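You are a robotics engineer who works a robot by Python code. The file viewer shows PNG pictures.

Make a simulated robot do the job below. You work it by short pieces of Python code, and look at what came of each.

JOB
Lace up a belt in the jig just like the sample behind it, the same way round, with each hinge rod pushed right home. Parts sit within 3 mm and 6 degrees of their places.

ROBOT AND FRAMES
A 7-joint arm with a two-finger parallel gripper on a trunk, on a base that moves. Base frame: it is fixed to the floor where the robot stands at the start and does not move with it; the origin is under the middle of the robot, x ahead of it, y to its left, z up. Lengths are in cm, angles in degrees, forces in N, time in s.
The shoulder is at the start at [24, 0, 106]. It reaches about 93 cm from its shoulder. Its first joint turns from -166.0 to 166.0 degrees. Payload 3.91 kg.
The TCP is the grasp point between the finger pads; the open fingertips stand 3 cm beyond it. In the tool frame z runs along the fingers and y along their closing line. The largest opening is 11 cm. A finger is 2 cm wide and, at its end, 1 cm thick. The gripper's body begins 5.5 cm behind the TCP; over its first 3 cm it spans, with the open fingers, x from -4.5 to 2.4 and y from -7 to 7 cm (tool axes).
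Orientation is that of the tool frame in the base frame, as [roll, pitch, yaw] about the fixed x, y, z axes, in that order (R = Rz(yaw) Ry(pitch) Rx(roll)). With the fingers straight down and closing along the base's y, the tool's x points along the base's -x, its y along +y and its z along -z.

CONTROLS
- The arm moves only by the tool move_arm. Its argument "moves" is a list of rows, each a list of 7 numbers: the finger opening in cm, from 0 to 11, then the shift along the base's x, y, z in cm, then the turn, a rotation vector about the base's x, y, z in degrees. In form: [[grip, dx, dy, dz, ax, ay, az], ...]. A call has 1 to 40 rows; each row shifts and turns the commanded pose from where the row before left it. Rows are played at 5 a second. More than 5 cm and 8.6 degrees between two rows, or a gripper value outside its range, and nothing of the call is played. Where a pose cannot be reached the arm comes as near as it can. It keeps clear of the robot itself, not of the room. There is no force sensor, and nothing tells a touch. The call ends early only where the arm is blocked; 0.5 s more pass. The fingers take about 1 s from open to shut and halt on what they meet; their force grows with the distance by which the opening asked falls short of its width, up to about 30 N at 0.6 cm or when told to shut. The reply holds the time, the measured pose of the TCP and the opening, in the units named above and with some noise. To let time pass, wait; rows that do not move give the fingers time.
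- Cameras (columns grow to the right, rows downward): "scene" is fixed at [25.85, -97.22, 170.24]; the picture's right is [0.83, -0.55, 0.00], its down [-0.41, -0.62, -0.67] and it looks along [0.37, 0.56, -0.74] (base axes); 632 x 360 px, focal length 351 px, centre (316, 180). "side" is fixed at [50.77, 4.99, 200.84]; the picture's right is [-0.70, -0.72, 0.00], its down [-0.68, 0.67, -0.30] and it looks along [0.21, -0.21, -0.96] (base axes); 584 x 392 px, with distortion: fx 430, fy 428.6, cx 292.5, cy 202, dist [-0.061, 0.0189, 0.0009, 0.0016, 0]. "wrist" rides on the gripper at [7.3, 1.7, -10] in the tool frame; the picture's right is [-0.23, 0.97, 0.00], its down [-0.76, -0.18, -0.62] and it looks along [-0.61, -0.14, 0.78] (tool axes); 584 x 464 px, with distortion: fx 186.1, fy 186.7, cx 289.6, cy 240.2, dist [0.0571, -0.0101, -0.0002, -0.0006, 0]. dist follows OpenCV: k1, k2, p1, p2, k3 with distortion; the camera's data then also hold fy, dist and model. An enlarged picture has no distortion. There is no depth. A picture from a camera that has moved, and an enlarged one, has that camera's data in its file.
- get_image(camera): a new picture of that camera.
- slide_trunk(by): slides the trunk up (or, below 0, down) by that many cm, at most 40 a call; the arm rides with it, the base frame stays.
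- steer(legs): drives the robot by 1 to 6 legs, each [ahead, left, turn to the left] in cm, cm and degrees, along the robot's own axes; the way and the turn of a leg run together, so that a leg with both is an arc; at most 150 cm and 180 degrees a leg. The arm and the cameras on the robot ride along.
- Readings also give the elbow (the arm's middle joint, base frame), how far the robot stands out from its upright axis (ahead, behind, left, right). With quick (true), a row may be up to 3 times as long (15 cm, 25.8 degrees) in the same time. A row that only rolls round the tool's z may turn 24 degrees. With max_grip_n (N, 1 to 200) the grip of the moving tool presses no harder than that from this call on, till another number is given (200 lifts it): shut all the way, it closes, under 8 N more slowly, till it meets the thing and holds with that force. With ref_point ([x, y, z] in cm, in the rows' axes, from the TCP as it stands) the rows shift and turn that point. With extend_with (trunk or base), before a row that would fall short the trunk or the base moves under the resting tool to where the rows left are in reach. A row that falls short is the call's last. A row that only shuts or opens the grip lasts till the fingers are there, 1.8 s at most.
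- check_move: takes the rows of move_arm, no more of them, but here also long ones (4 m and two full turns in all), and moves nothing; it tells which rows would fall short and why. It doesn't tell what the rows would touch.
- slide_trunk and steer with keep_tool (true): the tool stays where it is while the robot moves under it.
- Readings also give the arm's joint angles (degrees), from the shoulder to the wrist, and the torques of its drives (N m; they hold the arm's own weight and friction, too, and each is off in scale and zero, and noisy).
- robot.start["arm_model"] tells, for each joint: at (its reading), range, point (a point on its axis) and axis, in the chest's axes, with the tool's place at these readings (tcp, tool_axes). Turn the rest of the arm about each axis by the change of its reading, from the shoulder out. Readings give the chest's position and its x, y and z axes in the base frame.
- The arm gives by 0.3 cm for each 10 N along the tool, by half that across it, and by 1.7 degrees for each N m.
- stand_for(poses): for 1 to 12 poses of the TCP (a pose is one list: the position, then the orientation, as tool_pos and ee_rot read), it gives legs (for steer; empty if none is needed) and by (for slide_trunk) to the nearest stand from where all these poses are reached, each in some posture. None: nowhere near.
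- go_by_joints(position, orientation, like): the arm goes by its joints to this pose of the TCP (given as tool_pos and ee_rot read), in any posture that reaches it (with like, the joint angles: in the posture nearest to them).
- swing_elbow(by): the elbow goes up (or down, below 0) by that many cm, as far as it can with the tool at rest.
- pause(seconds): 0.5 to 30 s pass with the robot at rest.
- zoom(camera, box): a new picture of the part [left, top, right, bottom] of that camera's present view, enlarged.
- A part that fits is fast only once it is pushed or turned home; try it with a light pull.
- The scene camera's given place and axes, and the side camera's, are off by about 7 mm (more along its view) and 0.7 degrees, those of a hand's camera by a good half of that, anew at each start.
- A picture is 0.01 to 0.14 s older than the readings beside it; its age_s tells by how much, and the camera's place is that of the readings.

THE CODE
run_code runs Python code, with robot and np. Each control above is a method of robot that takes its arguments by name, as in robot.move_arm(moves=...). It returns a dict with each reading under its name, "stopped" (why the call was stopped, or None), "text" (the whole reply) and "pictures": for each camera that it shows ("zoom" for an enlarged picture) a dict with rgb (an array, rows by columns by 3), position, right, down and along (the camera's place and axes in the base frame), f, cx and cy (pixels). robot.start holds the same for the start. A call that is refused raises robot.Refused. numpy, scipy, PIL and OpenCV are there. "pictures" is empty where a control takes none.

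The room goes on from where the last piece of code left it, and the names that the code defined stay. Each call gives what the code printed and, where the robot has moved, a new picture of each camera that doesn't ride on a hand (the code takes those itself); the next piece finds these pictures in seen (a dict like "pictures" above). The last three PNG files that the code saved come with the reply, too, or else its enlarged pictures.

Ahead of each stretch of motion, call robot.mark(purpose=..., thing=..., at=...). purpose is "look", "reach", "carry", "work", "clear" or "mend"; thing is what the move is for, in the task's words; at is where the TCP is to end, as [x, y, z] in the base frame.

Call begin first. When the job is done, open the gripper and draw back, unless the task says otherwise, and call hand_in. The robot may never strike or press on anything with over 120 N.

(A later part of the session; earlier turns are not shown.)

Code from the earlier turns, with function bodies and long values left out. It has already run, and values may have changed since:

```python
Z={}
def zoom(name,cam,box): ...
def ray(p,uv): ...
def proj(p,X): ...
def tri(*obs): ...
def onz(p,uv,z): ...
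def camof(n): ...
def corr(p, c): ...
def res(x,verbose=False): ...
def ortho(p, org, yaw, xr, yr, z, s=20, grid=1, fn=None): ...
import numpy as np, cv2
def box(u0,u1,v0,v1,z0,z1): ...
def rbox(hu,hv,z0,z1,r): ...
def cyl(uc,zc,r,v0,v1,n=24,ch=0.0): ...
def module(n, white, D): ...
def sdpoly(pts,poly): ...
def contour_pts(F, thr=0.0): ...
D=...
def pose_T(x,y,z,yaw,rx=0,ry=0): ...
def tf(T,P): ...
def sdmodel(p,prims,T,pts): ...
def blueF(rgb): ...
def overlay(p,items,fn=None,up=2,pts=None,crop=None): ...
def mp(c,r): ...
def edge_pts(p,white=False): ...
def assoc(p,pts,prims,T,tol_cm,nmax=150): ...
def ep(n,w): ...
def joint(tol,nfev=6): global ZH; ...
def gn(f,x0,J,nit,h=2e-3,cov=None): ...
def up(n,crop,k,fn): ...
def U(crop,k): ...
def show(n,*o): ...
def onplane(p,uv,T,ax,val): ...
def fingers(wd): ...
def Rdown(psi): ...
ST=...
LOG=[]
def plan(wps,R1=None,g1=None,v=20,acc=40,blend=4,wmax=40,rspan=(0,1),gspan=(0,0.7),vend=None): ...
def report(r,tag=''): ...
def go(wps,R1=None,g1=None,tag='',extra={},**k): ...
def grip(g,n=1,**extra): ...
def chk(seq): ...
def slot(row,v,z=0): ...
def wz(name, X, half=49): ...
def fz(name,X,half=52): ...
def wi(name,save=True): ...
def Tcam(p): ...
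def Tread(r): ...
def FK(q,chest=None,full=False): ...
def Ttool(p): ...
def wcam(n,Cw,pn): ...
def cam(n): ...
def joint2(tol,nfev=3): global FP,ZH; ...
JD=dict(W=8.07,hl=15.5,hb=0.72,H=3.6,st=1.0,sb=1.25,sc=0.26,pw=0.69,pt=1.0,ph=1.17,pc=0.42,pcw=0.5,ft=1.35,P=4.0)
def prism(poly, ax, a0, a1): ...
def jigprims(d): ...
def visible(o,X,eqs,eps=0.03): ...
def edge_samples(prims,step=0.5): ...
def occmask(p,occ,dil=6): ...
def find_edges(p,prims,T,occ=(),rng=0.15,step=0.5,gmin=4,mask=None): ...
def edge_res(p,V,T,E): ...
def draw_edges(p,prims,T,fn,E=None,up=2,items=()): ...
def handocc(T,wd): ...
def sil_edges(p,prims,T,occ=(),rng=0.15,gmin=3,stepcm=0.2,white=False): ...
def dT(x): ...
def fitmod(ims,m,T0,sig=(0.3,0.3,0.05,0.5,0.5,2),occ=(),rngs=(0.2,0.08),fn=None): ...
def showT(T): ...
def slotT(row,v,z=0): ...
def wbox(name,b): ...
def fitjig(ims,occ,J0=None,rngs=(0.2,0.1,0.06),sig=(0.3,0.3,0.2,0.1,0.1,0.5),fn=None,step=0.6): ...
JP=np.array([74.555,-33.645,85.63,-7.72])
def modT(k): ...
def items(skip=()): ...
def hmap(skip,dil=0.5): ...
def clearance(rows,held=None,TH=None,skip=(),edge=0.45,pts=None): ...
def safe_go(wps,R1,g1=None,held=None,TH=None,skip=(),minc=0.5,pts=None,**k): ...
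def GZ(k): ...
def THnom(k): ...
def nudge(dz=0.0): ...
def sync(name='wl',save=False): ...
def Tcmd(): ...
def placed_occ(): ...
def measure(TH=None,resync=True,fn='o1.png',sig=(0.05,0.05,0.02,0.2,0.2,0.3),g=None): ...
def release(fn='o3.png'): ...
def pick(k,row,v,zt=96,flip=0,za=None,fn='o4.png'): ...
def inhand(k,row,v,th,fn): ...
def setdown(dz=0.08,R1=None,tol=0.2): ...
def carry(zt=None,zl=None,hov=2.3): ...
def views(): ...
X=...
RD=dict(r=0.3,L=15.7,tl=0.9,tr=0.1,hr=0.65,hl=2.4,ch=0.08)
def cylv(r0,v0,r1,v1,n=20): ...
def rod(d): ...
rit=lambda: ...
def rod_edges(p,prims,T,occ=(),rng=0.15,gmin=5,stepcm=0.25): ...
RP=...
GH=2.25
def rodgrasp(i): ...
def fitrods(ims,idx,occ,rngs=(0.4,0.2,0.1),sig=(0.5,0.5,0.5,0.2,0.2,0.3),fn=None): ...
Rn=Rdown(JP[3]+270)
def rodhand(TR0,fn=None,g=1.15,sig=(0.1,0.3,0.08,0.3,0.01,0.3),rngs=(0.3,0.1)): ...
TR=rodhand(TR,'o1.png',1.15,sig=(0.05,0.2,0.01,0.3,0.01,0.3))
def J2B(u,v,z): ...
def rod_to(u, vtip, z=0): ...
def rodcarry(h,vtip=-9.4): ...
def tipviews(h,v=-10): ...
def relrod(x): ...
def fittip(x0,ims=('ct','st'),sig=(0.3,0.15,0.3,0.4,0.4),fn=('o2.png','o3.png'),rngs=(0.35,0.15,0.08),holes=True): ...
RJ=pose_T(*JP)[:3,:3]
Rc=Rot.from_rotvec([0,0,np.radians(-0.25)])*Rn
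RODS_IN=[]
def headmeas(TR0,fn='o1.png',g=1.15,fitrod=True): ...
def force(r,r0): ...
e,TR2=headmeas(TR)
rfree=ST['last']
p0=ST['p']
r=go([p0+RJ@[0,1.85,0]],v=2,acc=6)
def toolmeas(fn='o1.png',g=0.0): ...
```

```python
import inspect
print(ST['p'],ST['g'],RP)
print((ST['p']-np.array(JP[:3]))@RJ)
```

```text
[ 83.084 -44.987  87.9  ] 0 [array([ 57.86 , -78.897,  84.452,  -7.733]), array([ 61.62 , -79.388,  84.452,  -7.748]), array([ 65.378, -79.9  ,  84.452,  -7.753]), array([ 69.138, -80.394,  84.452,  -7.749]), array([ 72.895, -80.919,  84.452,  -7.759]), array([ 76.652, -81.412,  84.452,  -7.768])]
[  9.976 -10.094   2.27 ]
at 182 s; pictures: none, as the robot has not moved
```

```python
fz('sA',J2B(10,-8.5,0),26);fz('cA',J2B(10,-8.5,0),26)
e=ST['p']+RJ@[0,-1.15,0]
robot.mark(purpose='work',thing='hinge rod for rows 6 and 7',at=list(map(float,e)))
r=go([e],Rc,v=5,acc=15)
fz('sB',J2B(10,-8.5,0),26);fz('cB',J2B(10,-8.5,0),26)
toolmeas()
from PIL import Image
Image.fromarray(np.vstack([np.hstack([Z['sA']['rgb'][:360,:584],Z['sB']['rgb'][:360,:584]]),np.hstack([Z['cA']['rgb'][:360,:584],Z['cB']['rgb'][:360,:584]])])).save('o2.png')
Image.fromarray(Z['wh_m']['rgb']).save('o3.png')
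```

```text
t=183.3 pos [ 82.94 -46.31  87.8 ] err [ 0.01  -0.183 -0.1  ] roterr [-0.   -0.   -0.03] grip 0.0 J [-48.4, 102.7, 95.7, 106.8, 79.3, 81.0, 41.3] tq [0.31, 17.27, -8.83, -1.58, 0.02, 0.02, -0.14]  
  camera says off [ 0.058 -0.031 -0.159] rot [ 0.02  0.03 -0.03]
  jig [ 0.107 -0.098 -0.144  0.085 -0.252 -0.029] n 316 med px 0.36
  finger front in jig [  9.938 -10.182  -0.023] -> shoulder -7.823 | seen tool - cmd (jig axes) [-0.03   0.084 -0.042]
at 183 s; pictures: scene, side, o1.png, o2.png, o3.png
```

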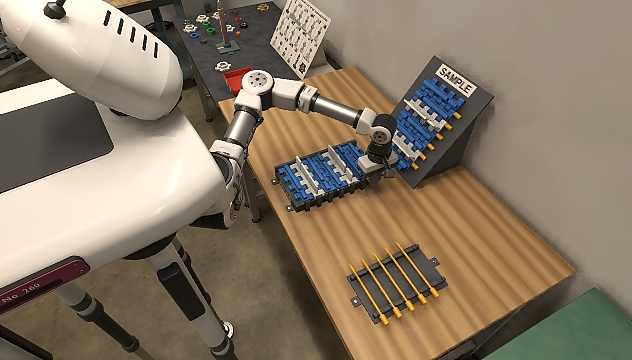

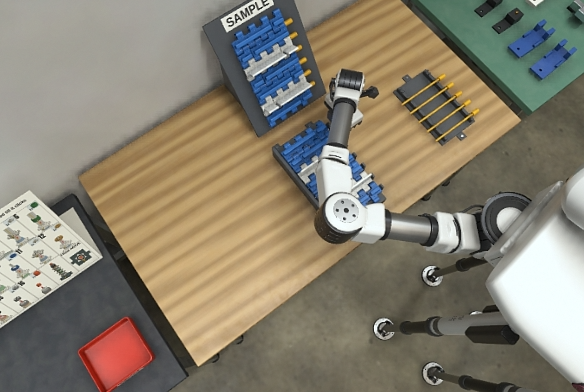

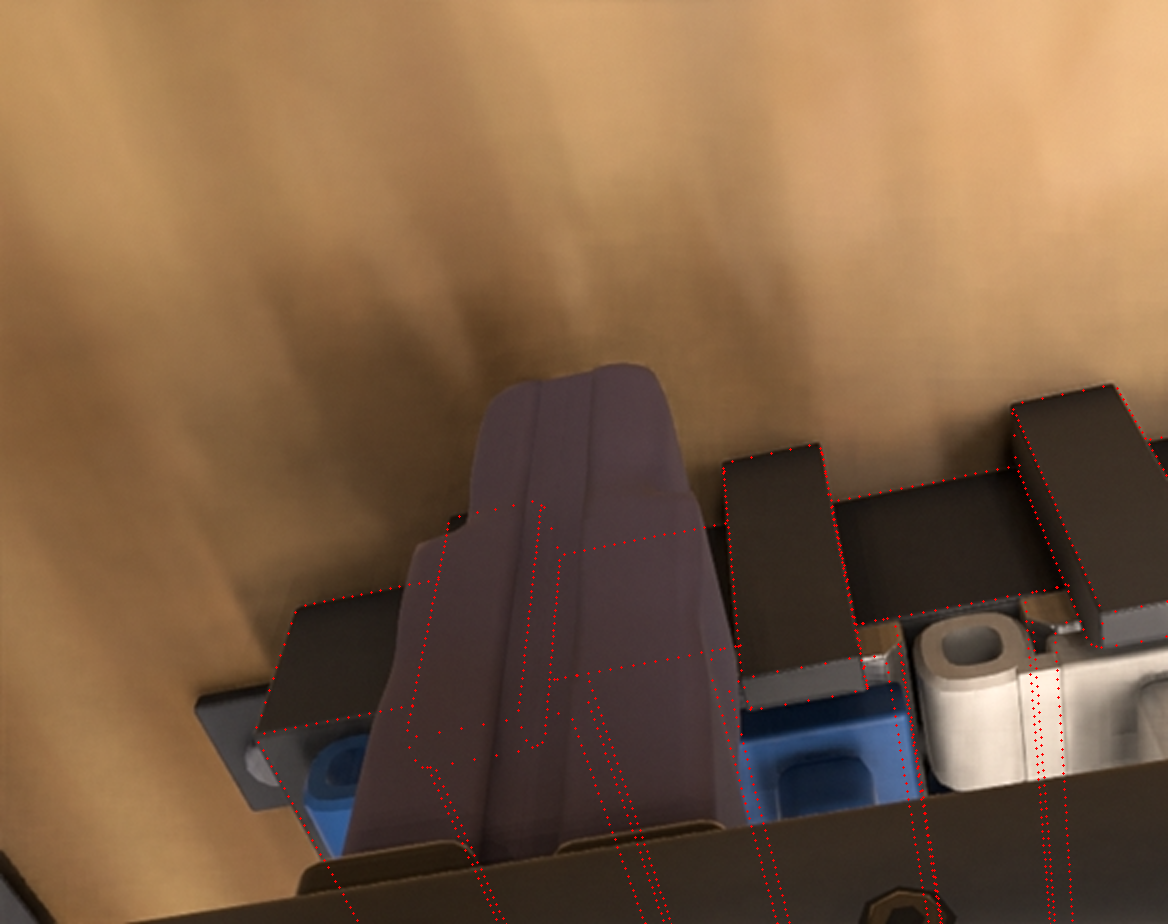

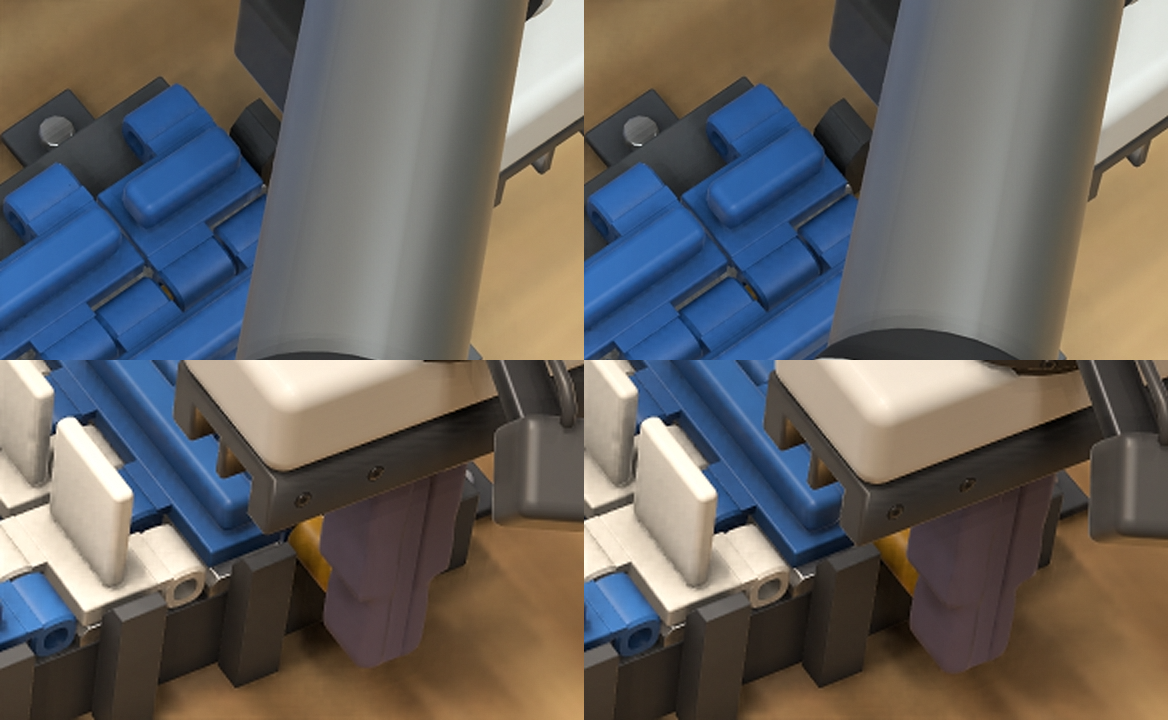

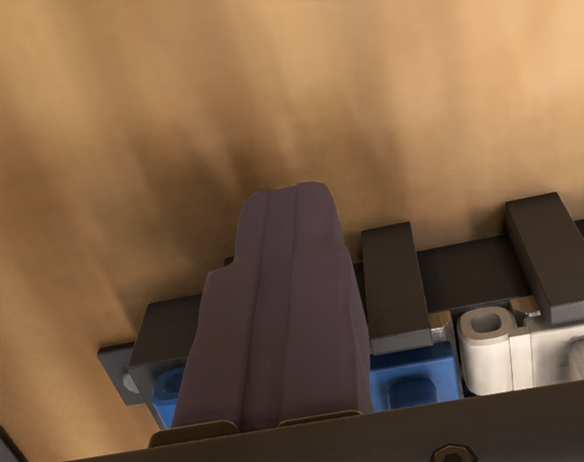

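```python
e=ST['p']+RJ@[0.03,0.95,0]
robot.mark(purpose='work',thing='hinge rod for rows 6 and 7 (light pull to check it)',at=list(map(float,e)))
grip(2.0)
r=go([e],Rc,v=5,acc=15)
def seated(h,g,fn='o1.png',v0=-7.75):
    T=sync('wh');vs=[wbox('wh_a',(90,110,290,270)),wbox('wh_b',(270,110,470,270)),wbox('wh_m',(200,150,360,277)),wbox('wh_d',(380,100,584,262))]
    occ=[handocc(T,g)]+placed_occ()+[(rod(RD),pose_T(*JP)@pose_T(-10+4*k,-7.8,0,0)) for k in range(6)]
    Tj=fitjig(vs,occ,rngs=(0.25,0.12,0.06),sig=(0.15,0.15,0.1,0.3,0.3,0.3),step=0.5)
    pv=(pose_T(*JP)@np.linalg.inv(Tj)@T)[:3,3]
    print('  finger front in jig',tf(np.linalg.inv(Tj)@T,[-0.98,0,GH])[0],'| seen tool - cmd (jig axes)',RJ.T@(pv-ST['p']))
    wbox('wq_m',(225,175,335,275));p=cam('wq_m');T0=Tj@pose_T(-10+4*h,v0,0,0);x=np.zeros(6);pr=rod(RD)[1:]
    for rng in (0.35,0.12):
        E=rod_edges(p,pr,T0@dT(x),[handocc(T,g+0.1)],rng,stepcm=0.05)
        x=gn(lambda y:np.r_[sdmodel(p,pr,T0@dT(y),E)/2,y/np.array((0.1,0.4,0.03,0.2,0.01,0.2))],x,None,6)
    print('  shoulder in jig',showT(np.linalg.inv(Tj)@T0@dT(x)),len(E))
    if fn:overlay(p,[(pr,T0@dT(x))],fn,pts=E)
    return Tj
Tj=seated(5,2.0)
Image.fromarray(Z['wq_m']['rgb']).resize((1168,928)).save('o2.png')
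```

```text
grip t=184.0 pos [ 82.94 -46.36  87.8 ] err [ 0.01  -0.233 -0.1  ] roterr [-0.   -0.   -0.13] grip 2.01 J [-48.4, 102.7, 95.7, 106.8, 79.3, 81.0, 41.3] tq [-0.06, 16.58, -9.04, -1.97, -0.02, -0.05, -0.06]  
 t=185.0 pos [ 82.97 -45.33  87.9 ] err [-0.117 -0.14   0.   ] roterr [-0.   -0.   -0.13] grip 2.01 J [-49.4, 102.6, 95.7, 106.6, 79.3, 81.1, 42.5] tq [-0.39, 16.64, -9.16, -1.87, 0.06, -0.08, -0.03]  
  camera says off [ 0.059 -0.025 -0.091] rot [-0.07  0.08 -0.08]
  jig [ 0.071 -0.021 -0.101 -0.017 -0.224  0.015] n 220 med px 0.35
  finger front in jig [ 9.997 -9.315 -0.014] | seen tool - cmd (jig axes) [-0.004  0.001 -0.033]
  shoulder in jig [ 9.993 -7.721  0.097  0.047  0.    -0.032] 69
at 185 s; pictures: scene, side, o1.png, o2.png
```

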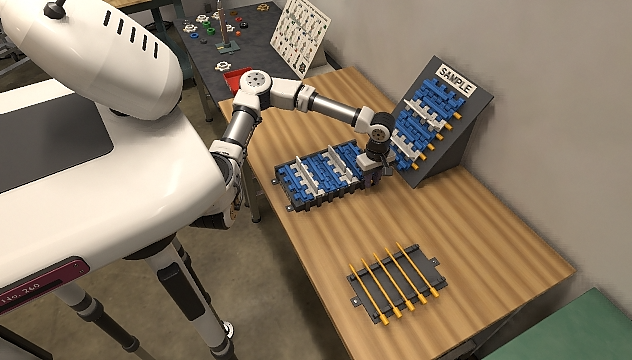

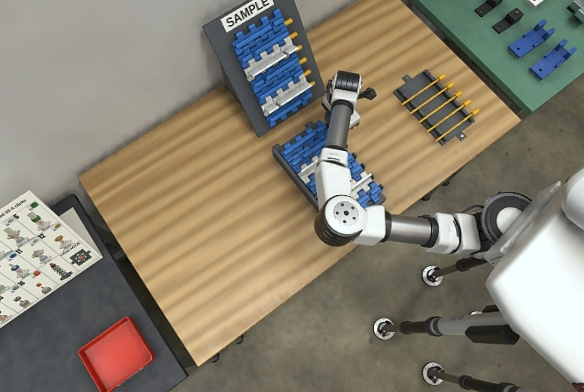

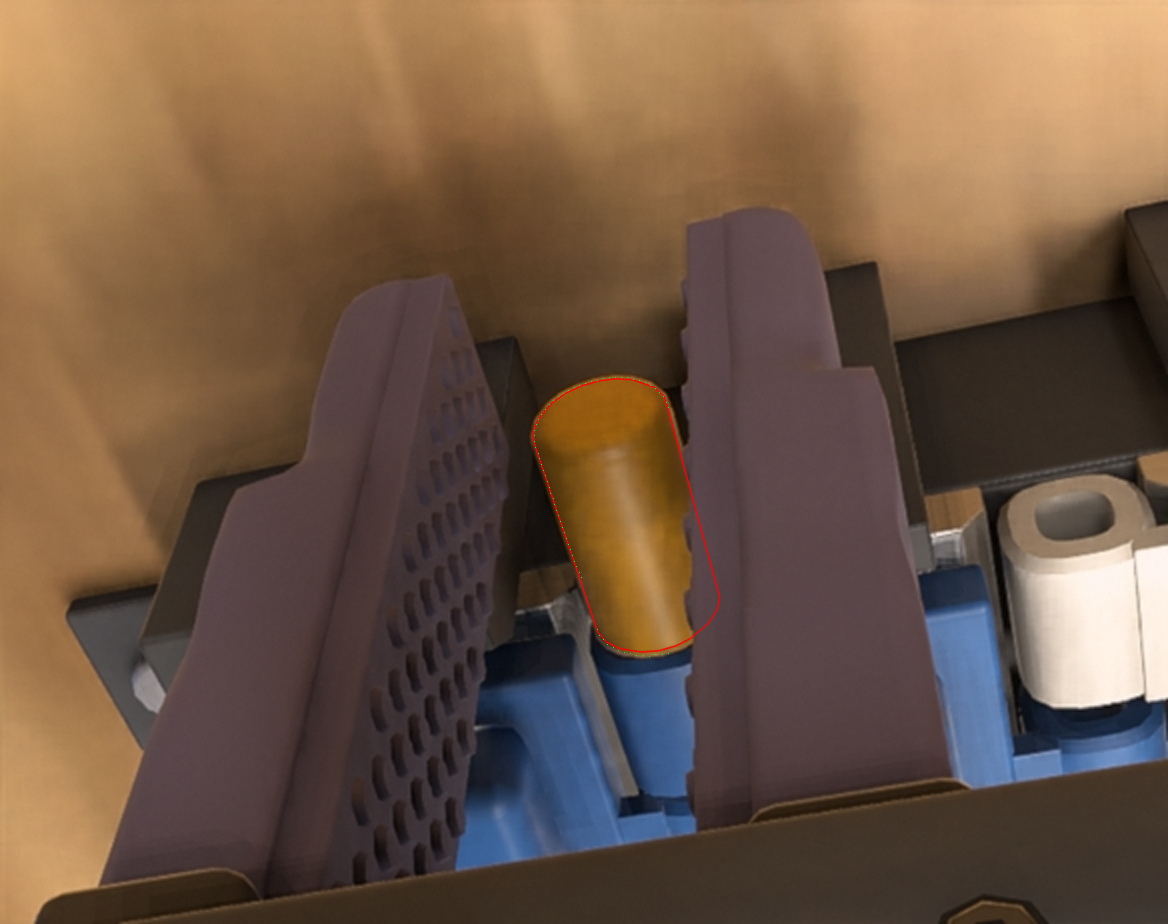

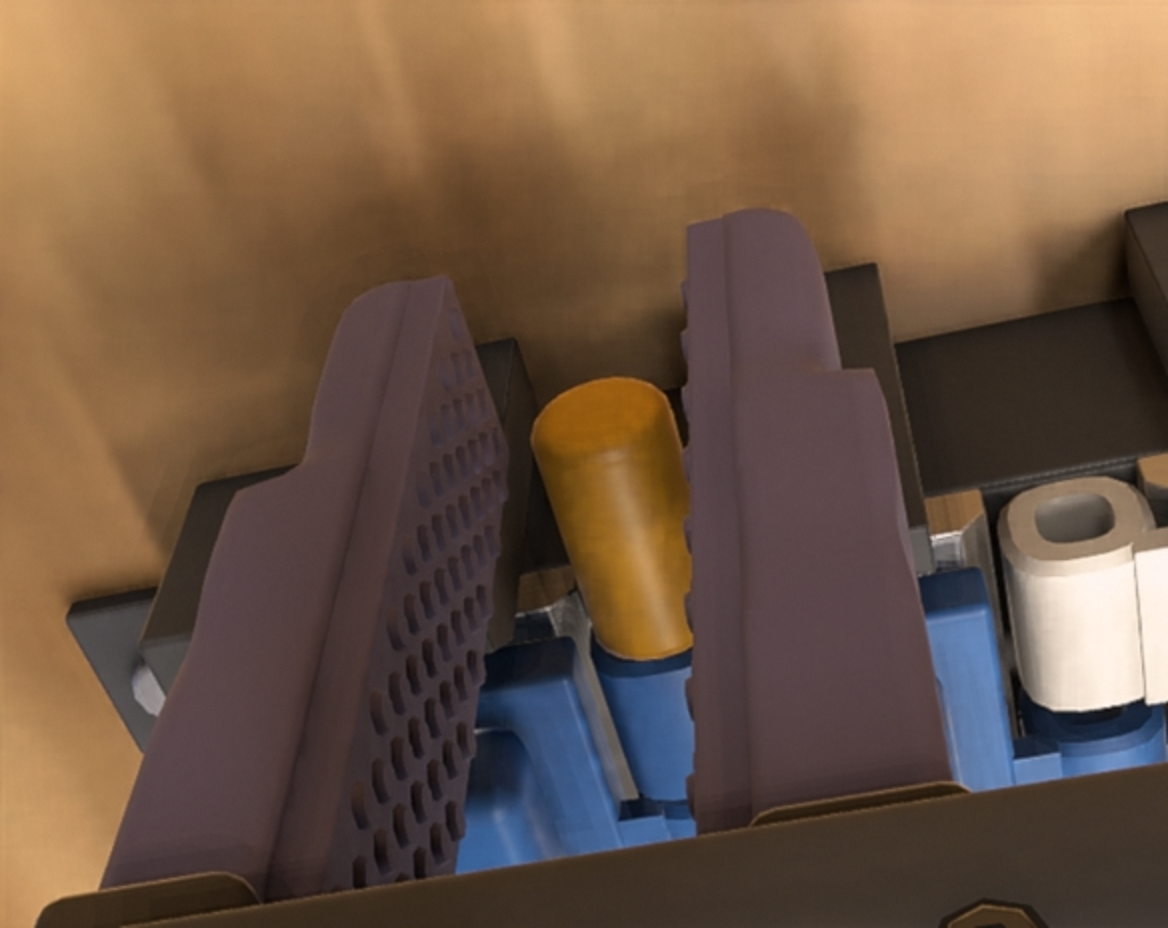

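```python
r0=grip(0)
r=go([ST['p']+RJ@[0,-0.45,0]],Rc,v=2,acc=8)
force(r,r0)
Tj=seated(5,1.15)
Image.fromarray(Z['wq_m']['rgb']).resize((1168,928)).save('o2.png')
```

```text
grip t=185.7 pos [ 82.98 -45.32  87.9 ] err [-0.107 -0.13   0.   ] roterr [-0.   -0.   -0.13] grip 1.1 J [-49.4, 102.6, 95.7, 106.6, 79.3, 81.1, 42.5] tq [-0.18, 16.89, -9.04, -1.86, -0.02, -0.09, -0.06]  
 t=186.4 pos [ 83.13 -45.73  87.9 ] err [ 0.103 -0.095  0.   ] roterr [-0.   -0.   -0.13] grip 1.1 J [-48.9, 102.6, 95.7, 106.6, 79.3, 81.1, 42.1] tq [-0.09, 17.31, -9.01, -1.64, 0.04, -0.1, -0.11]  
  push by the arm (u,v,z) N [ 0.2  0.1 -0. ]
  camera says off [ 0.16   0.073 -0.068] rot [ 0.02  0.01 -0.15]
  jig [ 0.142  0.063 -0.054  0.031 -0.336 -0.08 ] n 257 med px 0.33
  finger front in jig [10.032 -9.718 -0.047] | seen tool - cmd (jig axes) [ 0.035  0.046 -0.067]
  shoulder in jig [10.039 -8.106  0.001  0.005 -0.    -0.009] 27
at 186 s; pictures: scene, side, o1.png, o2.png
```

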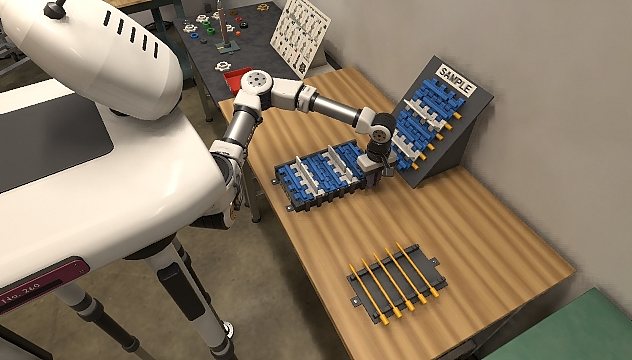

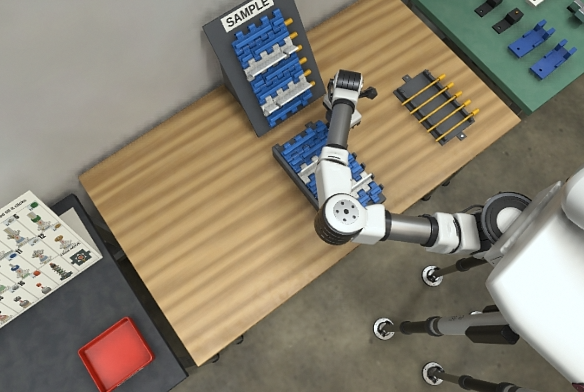

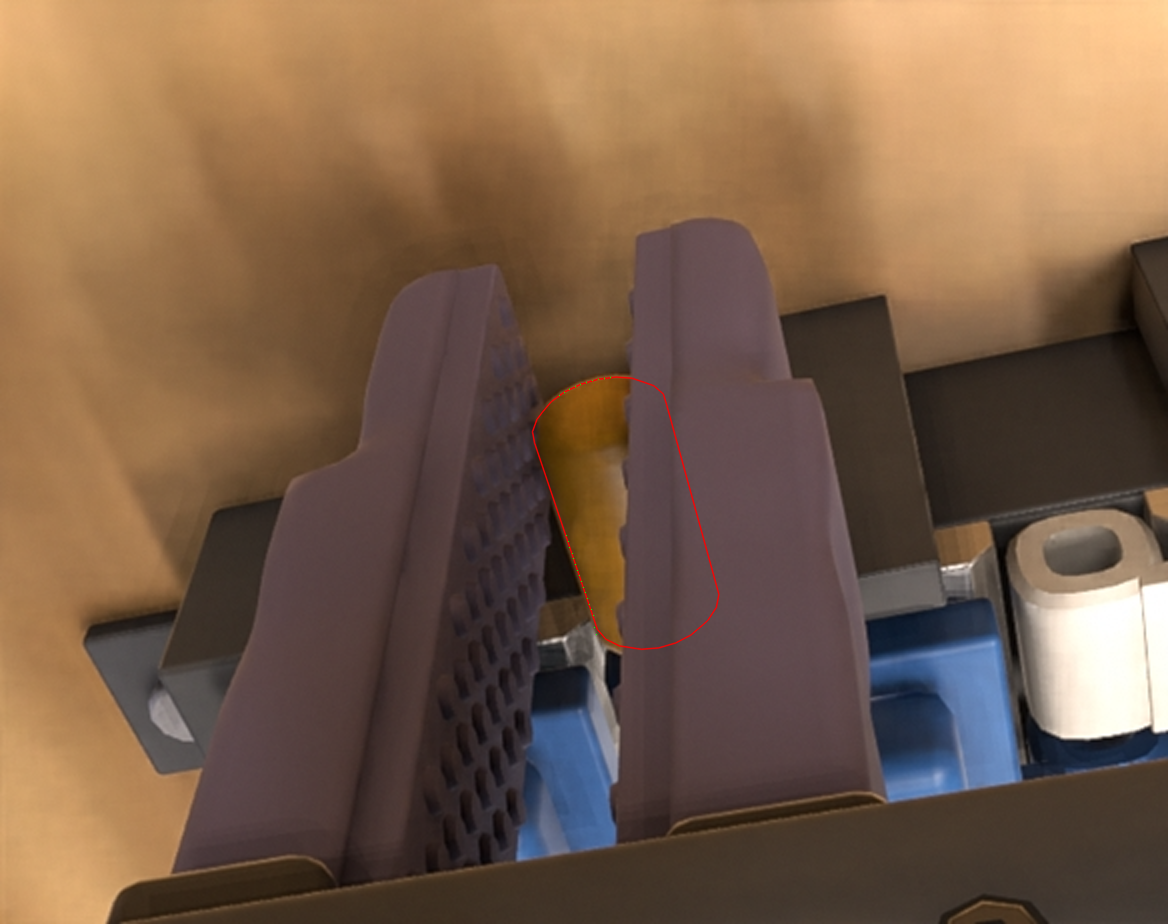

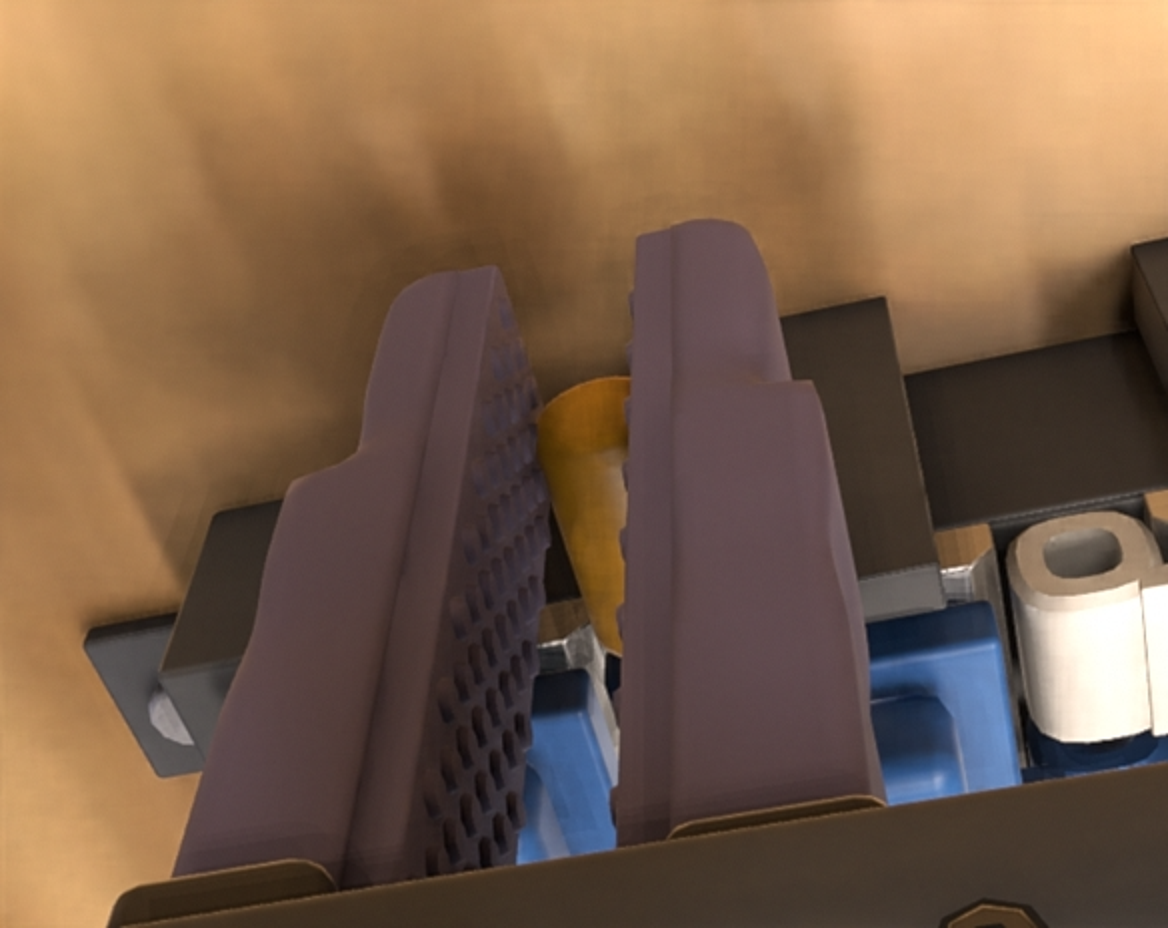

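```python
rfree=r
e=ST['p']+RJ@[0,0.55,0]
robot.mark(purpose='mend',thing='hinge rod for rows 6 and 7 (push it home again)',at=list(map(float,e)))
Z['pre']=Z['wq_m']
r=go([e],Rc,v=2,acc=8)
force(r,rfree);force(r,r0)
Tj=seated(5,1.15,v0=-7.9)
Image.fromarray(Z['wq_m']['rgb']).resize((1168,928)).save('o2.png')
for p_,R_,r_ in LOG[-16:]:
    print(((p_-np.array(JP[:3]))@RJ).round(2),((np.array(r_['tool_pos'])-np.array(JP[:3]))@RJ).round(2) if 'tool_pos' in r_ else list(r_.keys()),r_['joint torques'])
```

```text
t=187.5 pos [ 83.08 -45.29  87.96] err [-0.021 -0.2    0.06 ] roterr [-0.18  0.13 -0.13] grip 1.1 J [-49.5, 102.7, 95.6, 106.5, 79.1, 81.1, 42.7] tq [-0.69, 16.82, -8.72, -2.59, 0.38, 0.36, -0.01]  
  push by the arm (u,v,z) N [-0.1  2.3  0.2]
  push by the arm (u,v,z) N [0.  2.4 0.2]
  camera says off [ 0.047 -0.203  0.052] rot [-0.11  0.08 -0.1 ]
  jig [ 0.084 -0.115 -0.041  0.028 -0.233 -0.045] n 291 med px 0.35
  finger front in jig [10.006 -9.291  0.075] | seen tool - cmd (jig axes) [ 0.007 -0.071  0.058]
  shoulder in jig [10.037 -7.61   0.002 -0.001  0.     0.002] 17
[12.09 -5.77  3.99] [11.97 -5.94  3.83] [-0.33, 20.1, -9.04, -1.34, -0.13, -0.05, -0.14]
[12.61 -6.42  8.87] [12.53 -6.52  8.85] [0.02, 20.38, -8.61, -2.12, 0.0, -0.07, -0.06]
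Traceback (most recent call last):
  File "code89", line 10, in <module>
    print(((p_-np.array(JP[:3]))@RJ).round(2),((np.array(r_['tool_pos'])-np.array(JP[:3]))@RJ).round(2) if 'tool_pos' in r_ else list(r_.keys()),r_['joint torques'])
            ~~^~~~~~~~~~~~~~~~~
TypeError: unsupported operand type(s) for -: 'NoneType' and 'float'
at 187 s; pictures: scene, side, o1.png, o2.png
```

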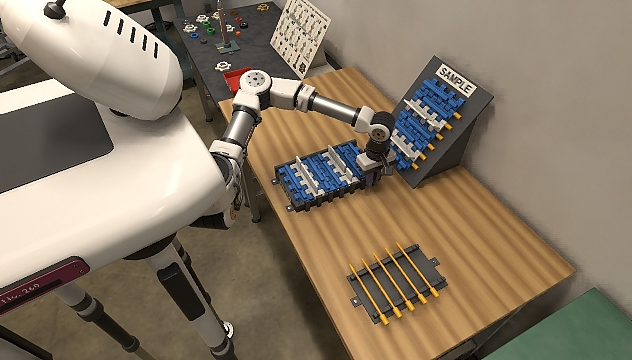

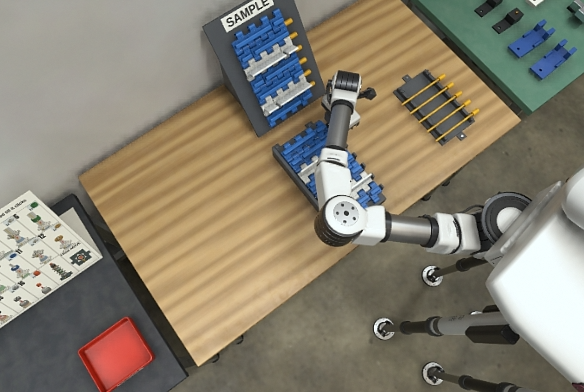

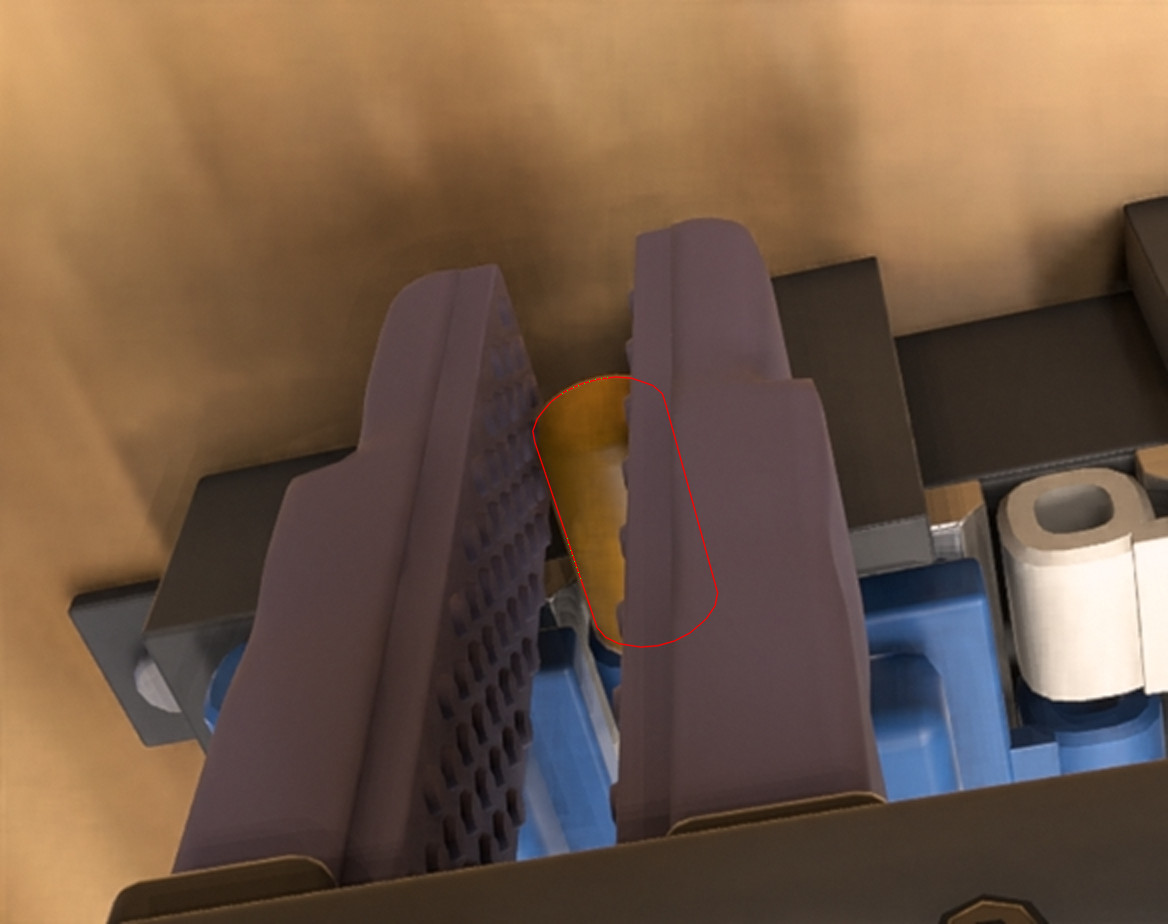

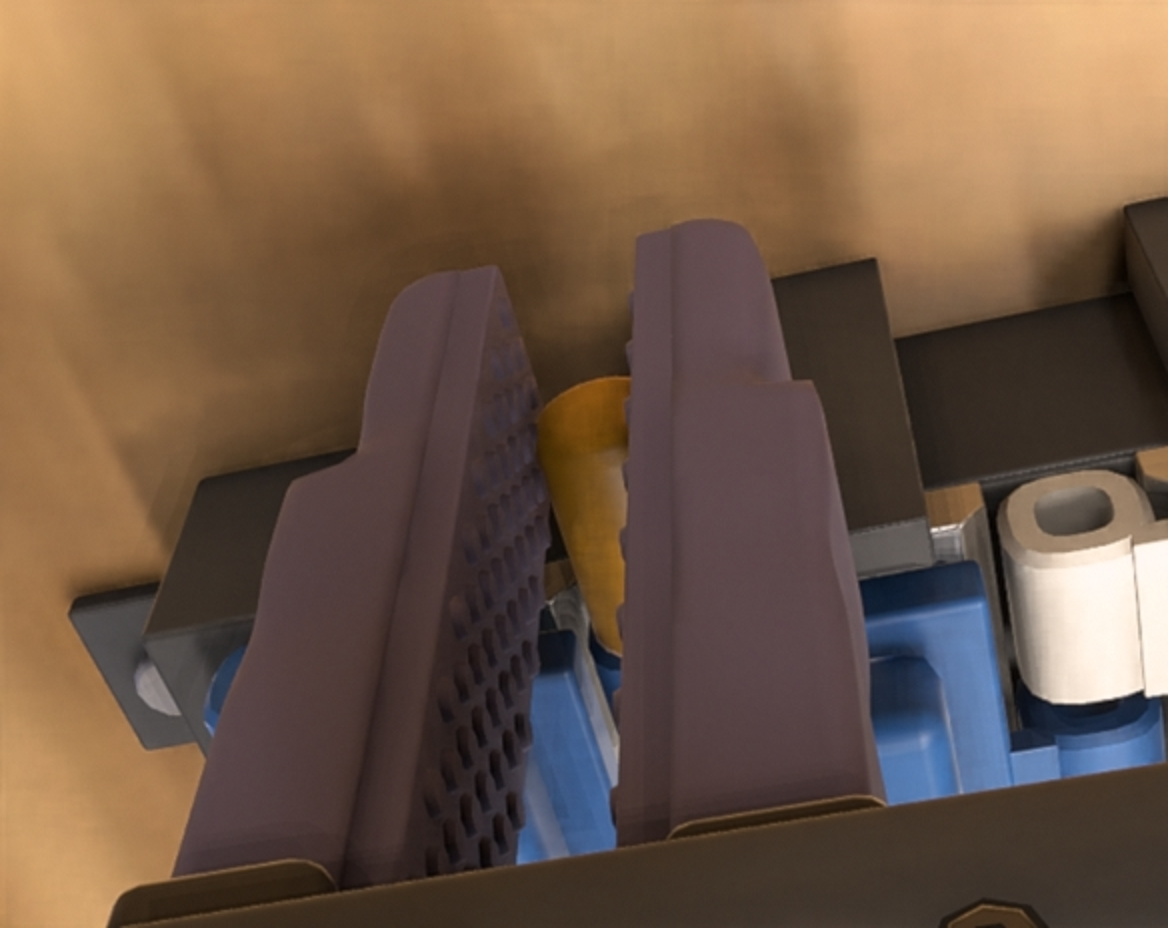

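```python
for k,(p_,R_,r_) in enumerate(LOG[-16:]):
    if p_ is None or r_ is None: print('none');continue
    print(k,((p_-np.array(JP[:3]))@RJ).round(2),((np.array(r_['tool_pos'])-np.array(JP[:3]))@RJ).round(2),r_['joint torques'],r_.get('time'))
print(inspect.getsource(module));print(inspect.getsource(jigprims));print(JD,RD);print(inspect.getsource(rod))
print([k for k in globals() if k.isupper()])
X=tf(pose_T(*RP[2]),[0,1,0])[0];fz('cR',X,30);Image.fromarray(Z['cR']['rgb']).resize((1264,720),Image.LANCZOS).save('o1.png')
X=tf(pose_T(*RP[2]),[0,13,0])[0];fz('cR2',X,30);Image.fromarray(Z['cR2']['rgb']).resize((1264,720),Image.LANCZOS).save('o2.png')
z=robot.zoom(camera='side',box=[255,10,330,110]);Image.fromarray(z['pictures']['zoom']['rgb']).save('o3.png')
```

```text
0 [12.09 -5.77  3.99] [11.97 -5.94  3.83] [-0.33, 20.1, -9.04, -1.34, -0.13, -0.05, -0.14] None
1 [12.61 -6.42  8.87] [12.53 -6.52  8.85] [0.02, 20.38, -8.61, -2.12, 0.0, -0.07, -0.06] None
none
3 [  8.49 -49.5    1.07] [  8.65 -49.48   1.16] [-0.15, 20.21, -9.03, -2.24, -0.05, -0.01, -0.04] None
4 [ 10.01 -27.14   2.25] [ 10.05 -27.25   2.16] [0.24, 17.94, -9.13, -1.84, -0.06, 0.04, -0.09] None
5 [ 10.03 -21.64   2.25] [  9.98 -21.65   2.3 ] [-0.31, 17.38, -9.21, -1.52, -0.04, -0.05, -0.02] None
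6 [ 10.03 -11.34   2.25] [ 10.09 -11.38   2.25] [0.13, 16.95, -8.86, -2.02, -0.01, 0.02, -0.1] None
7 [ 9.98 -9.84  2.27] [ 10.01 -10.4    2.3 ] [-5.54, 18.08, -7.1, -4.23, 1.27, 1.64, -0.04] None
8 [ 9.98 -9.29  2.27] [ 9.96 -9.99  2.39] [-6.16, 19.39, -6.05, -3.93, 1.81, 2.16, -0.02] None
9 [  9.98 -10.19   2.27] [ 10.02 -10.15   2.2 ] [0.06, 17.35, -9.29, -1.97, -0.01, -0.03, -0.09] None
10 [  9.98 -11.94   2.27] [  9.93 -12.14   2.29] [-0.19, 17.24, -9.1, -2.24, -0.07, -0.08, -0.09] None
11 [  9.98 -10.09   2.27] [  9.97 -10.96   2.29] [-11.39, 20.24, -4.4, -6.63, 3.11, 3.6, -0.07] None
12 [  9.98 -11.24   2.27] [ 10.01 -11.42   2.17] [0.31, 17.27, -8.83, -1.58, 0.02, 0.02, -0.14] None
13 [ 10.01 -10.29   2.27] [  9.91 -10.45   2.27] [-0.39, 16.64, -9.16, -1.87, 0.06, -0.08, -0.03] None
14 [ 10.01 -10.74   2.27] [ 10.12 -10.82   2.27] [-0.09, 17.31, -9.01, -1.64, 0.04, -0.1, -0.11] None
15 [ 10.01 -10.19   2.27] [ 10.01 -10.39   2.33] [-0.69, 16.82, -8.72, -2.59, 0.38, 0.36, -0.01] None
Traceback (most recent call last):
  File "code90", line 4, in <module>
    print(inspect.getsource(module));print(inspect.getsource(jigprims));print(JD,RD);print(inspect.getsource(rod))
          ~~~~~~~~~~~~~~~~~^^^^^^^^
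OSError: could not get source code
at 187 s; pictures: none, as the robot has not moved
```

```python
print(JD,RD)
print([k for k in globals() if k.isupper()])
try:print(MD)
except Exception as e:print(e)
for P in jigprims(JD):print(np.min(P,0).round(2),np.max(P,0).round(2))
X=tf(pose_T(*RP[2]),[0,1,0])[0];fz('cR',X,30);Image.fromarray(Z['cR']['rgb']).resize((1264,720),Image.LANCZOS).save('o1.png')
X=tf(pose_T(*RP[2]),[0,13,0])[0];fz('cR2',X,30);Image.fromarray(Z['cR2']['rgb']).resize((1264,720),Image.LANCZOS).save('o2.png')
z=robot.zoom(camera='side',box=[245,35,335,95]);Image.fromarray(z['pictures']['zoom']['rgb']).resize((1168,784),Image.LANCZOS).save('o3.png')
```

```text
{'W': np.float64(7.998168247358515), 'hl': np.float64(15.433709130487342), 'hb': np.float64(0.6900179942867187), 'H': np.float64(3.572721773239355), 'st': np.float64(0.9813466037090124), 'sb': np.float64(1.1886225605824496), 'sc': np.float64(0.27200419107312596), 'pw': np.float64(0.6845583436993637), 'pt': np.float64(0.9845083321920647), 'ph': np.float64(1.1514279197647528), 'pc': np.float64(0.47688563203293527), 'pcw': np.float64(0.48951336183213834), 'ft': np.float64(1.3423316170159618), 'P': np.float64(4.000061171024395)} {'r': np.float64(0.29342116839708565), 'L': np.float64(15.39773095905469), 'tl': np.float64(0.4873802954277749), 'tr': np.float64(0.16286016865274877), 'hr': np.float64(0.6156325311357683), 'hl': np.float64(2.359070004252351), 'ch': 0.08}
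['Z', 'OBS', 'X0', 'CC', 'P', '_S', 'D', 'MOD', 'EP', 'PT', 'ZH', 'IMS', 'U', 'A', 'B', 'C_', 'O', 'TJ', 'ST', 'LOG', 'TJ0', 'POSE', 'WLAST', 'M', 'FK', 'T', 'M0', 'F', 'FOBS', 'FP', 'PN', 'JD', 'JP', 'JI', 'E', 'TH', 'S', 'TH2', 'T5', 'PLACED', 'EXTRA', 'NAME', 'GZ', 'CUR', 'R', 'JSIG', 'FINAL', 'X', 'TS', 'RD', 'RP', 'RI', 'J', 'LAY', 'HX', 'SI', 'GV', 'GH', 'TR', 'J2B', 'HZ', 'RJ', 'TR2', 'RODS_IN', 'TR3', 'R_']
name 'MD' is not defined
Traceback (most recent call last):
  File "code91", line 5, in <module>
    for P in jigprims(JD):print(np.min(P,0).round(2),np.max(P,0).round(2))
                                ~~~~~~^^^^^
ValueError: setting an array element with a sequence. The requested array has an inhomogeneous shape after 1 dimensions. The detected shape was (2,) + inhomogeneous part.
at 187 s; pictures: none, as the robot has not moved
```

```python
print(D);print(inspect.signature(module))
X=tf(pose_T(*RP[2]),[0,1,0])[0];fz('cR',X,30);Image.fromarray(Z['cR']['rgb']).resize((1264,720),Image.LANCZOS).save('o1.png')
X=tf(pose_T(*RP[2]),[0,13,0])[0];fz('cR2',X,30);Image.fromarray(Z['cR2']['rgb']).resize((1264,720),Image.LANCZOS).save('o2.png')
z=robot.zoom(camera='side',box=[245,35,335,95]);Image.fromarray(z['pictures']['zoom']['rgb']).resize((1168,784),Image.LANCZOS).save('o3.png')
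```

```text
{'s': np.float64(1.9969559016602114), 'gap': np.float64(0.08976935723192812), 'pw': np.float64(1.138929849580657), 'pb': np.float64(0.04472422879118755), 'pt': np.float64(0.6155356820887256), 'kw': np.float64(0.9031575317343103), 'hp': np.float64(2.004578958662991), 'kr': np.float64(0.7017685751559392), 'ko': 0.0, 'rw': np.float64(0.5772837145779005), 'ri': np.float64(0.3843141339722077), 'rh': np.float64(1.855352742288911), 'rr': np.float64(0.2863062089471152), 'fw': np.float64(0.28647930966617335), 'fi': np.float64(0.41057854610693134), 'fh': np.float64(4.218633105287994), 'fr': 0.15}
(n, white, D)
at 187 s; pictures: o1.png, o2.png, o3.png
```

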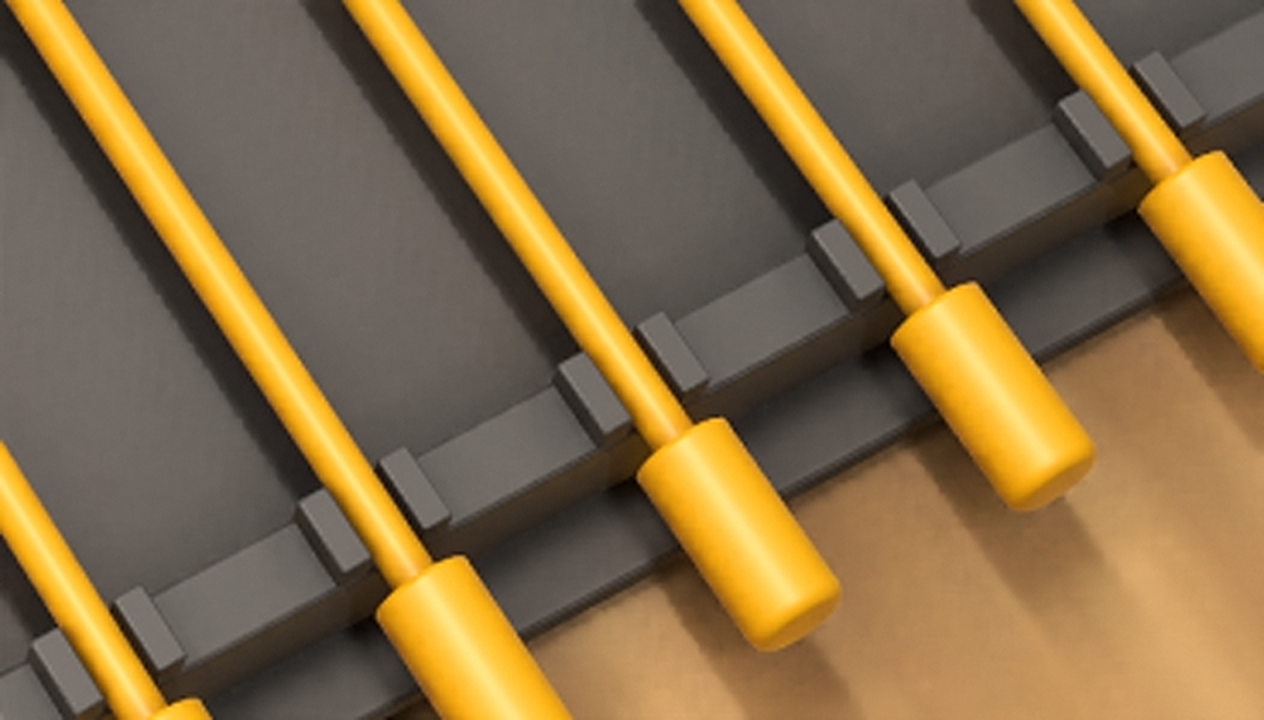

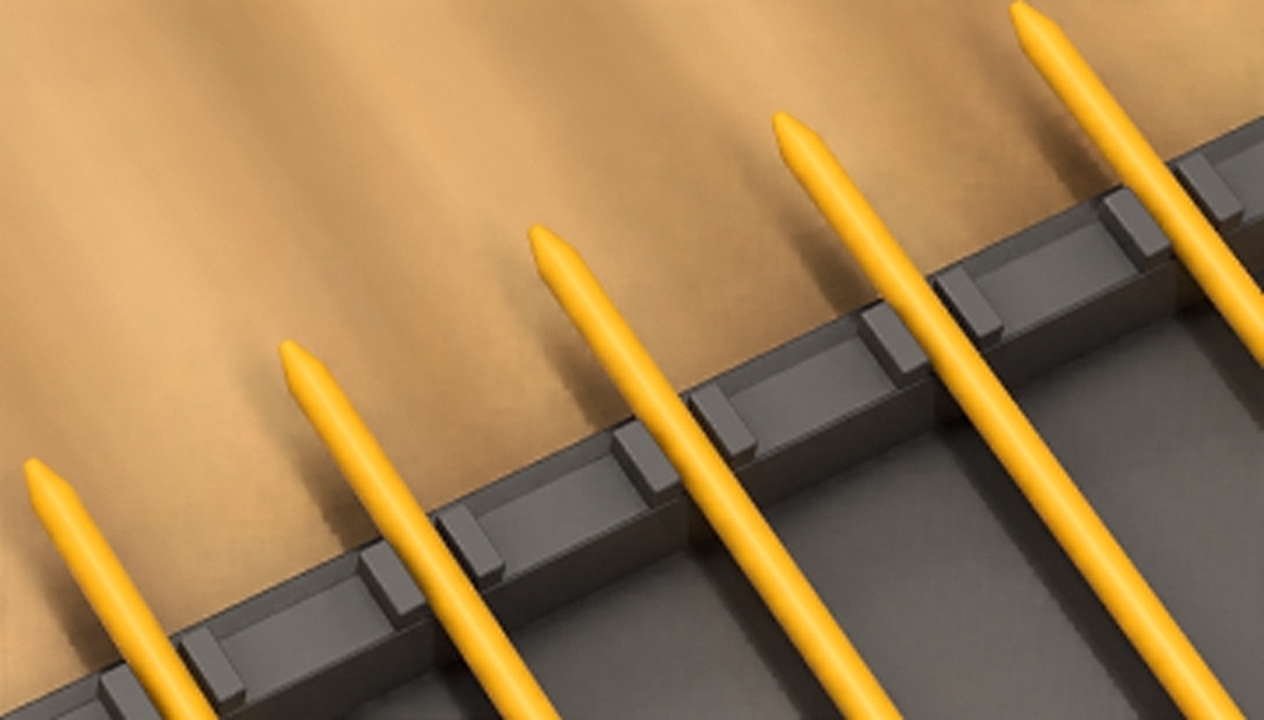

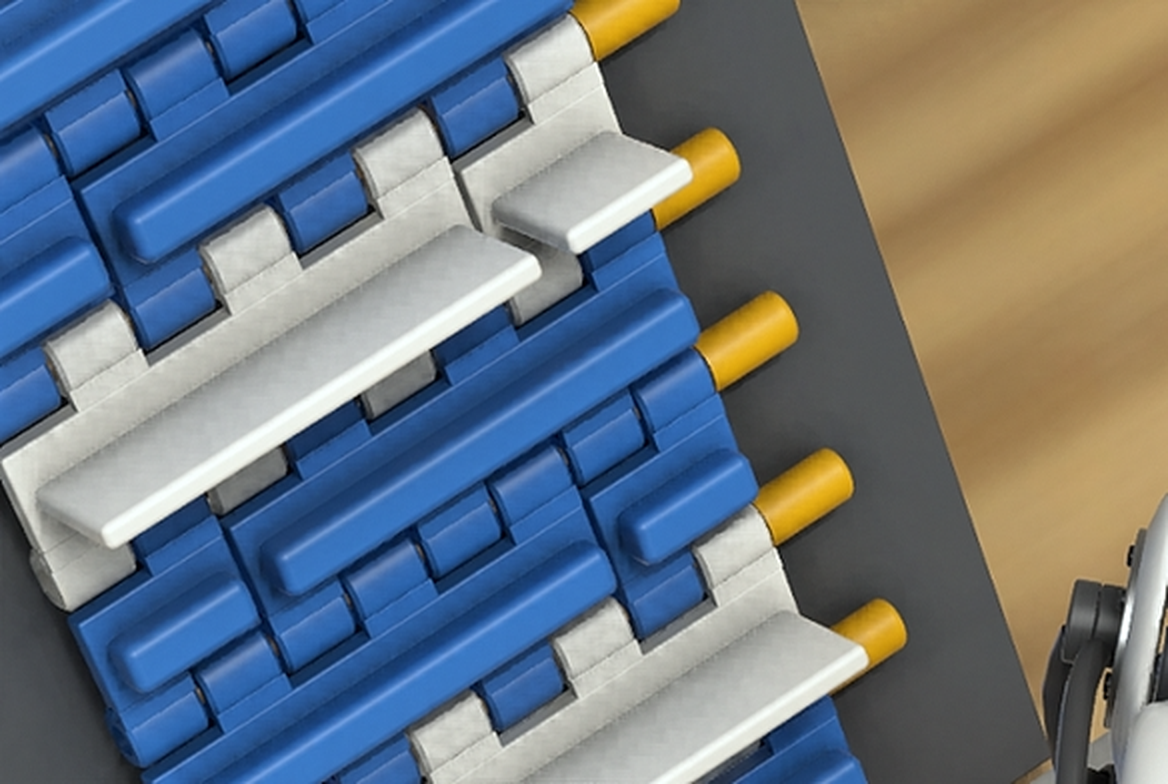

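```python
RODS_IN.append(5) if 5 not in RODS_IN else None
def rodreach(i,g0=None):
    tg=rodgrasp(i);p0=ST['p'].copy()
    robot.mark(purpose='clear',thing='hinge rod',at=list(map(float,p0+RJ@[0,-3,0.6])))
    if g0:grip(g0)
    robot.mark(purpose='reach',thing='hinge rod',at=list(map(float,tg)))
    a=p0+RJ@[0,-4,0.6];b=tg+[0,0,4.5];m=(a+b)/2;m[2]=b[2]+1
    return [a,m,b],tg
wp,tg=rodreach(4,2.4)
rows,*_=plan(wp,Rn,2.4,v=20,acc=25,blend=[2,6]);print(len(rows),robot.check_move(moves=rows)['text'][:60])
r=go(wp,Rn,2.4,v=20,acc=25,blend=[2,6])
fz('sB',J2B(8,-8,0),30);fz('cB',J2B(8,-8.5,0),26)
Image.fromarray(np.hstack([Z['sB']['rgb'][:360,:584],Z['cB']['rgb'][:360,:584]])).save('o2.png')
T=sync('wr');wbox('wr_m',(200,130,400,277))
dTr=fitrods(['wr_m'],[2,3,4],[handocc(T,2.4)],fn='o1.png')
print(tf(dTr,tg)[0]-tg)
```

```text
grip t=188.2 pos [ 83.17 -45.19  88.06] err [ 0.069 -0.1    0.16 ] roterr [-0.18  0.13 -0.03] grip 2.4 J [-49.6, 102.6, 95.6, 106.4, 79.1, 81.2, 42.8] tq [0.22, 17.39, -9.0, -1.74, -0.02, -0.06, -0.1]  
15 every row is in reach
 t=191.7 pos [ 72.68 -83.48  91.26] err [ 0.116 -0.133  0.058] roterr [-0.09  0.11 -0.28] grip 2.4 J [3.0, 104.9, 96.6, 88.7, 74.8, 83.9, 8.2] tq [-0.25, 19.68, -9.31, -1.98, 0.02, -0.15, -0.1]  
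  camera says off [ 0.239 -0.123  0.027] rot [-0.2   0.13 -0.38]
  rods [ 0.14  -0.019 -0.003 -0.055 -0.02  -0.089] 159 0.39502784199203234
[ 0.132 -0.035 -0.   ]
at 192 s; pictures: scene, side, o2.png, o1.png
```

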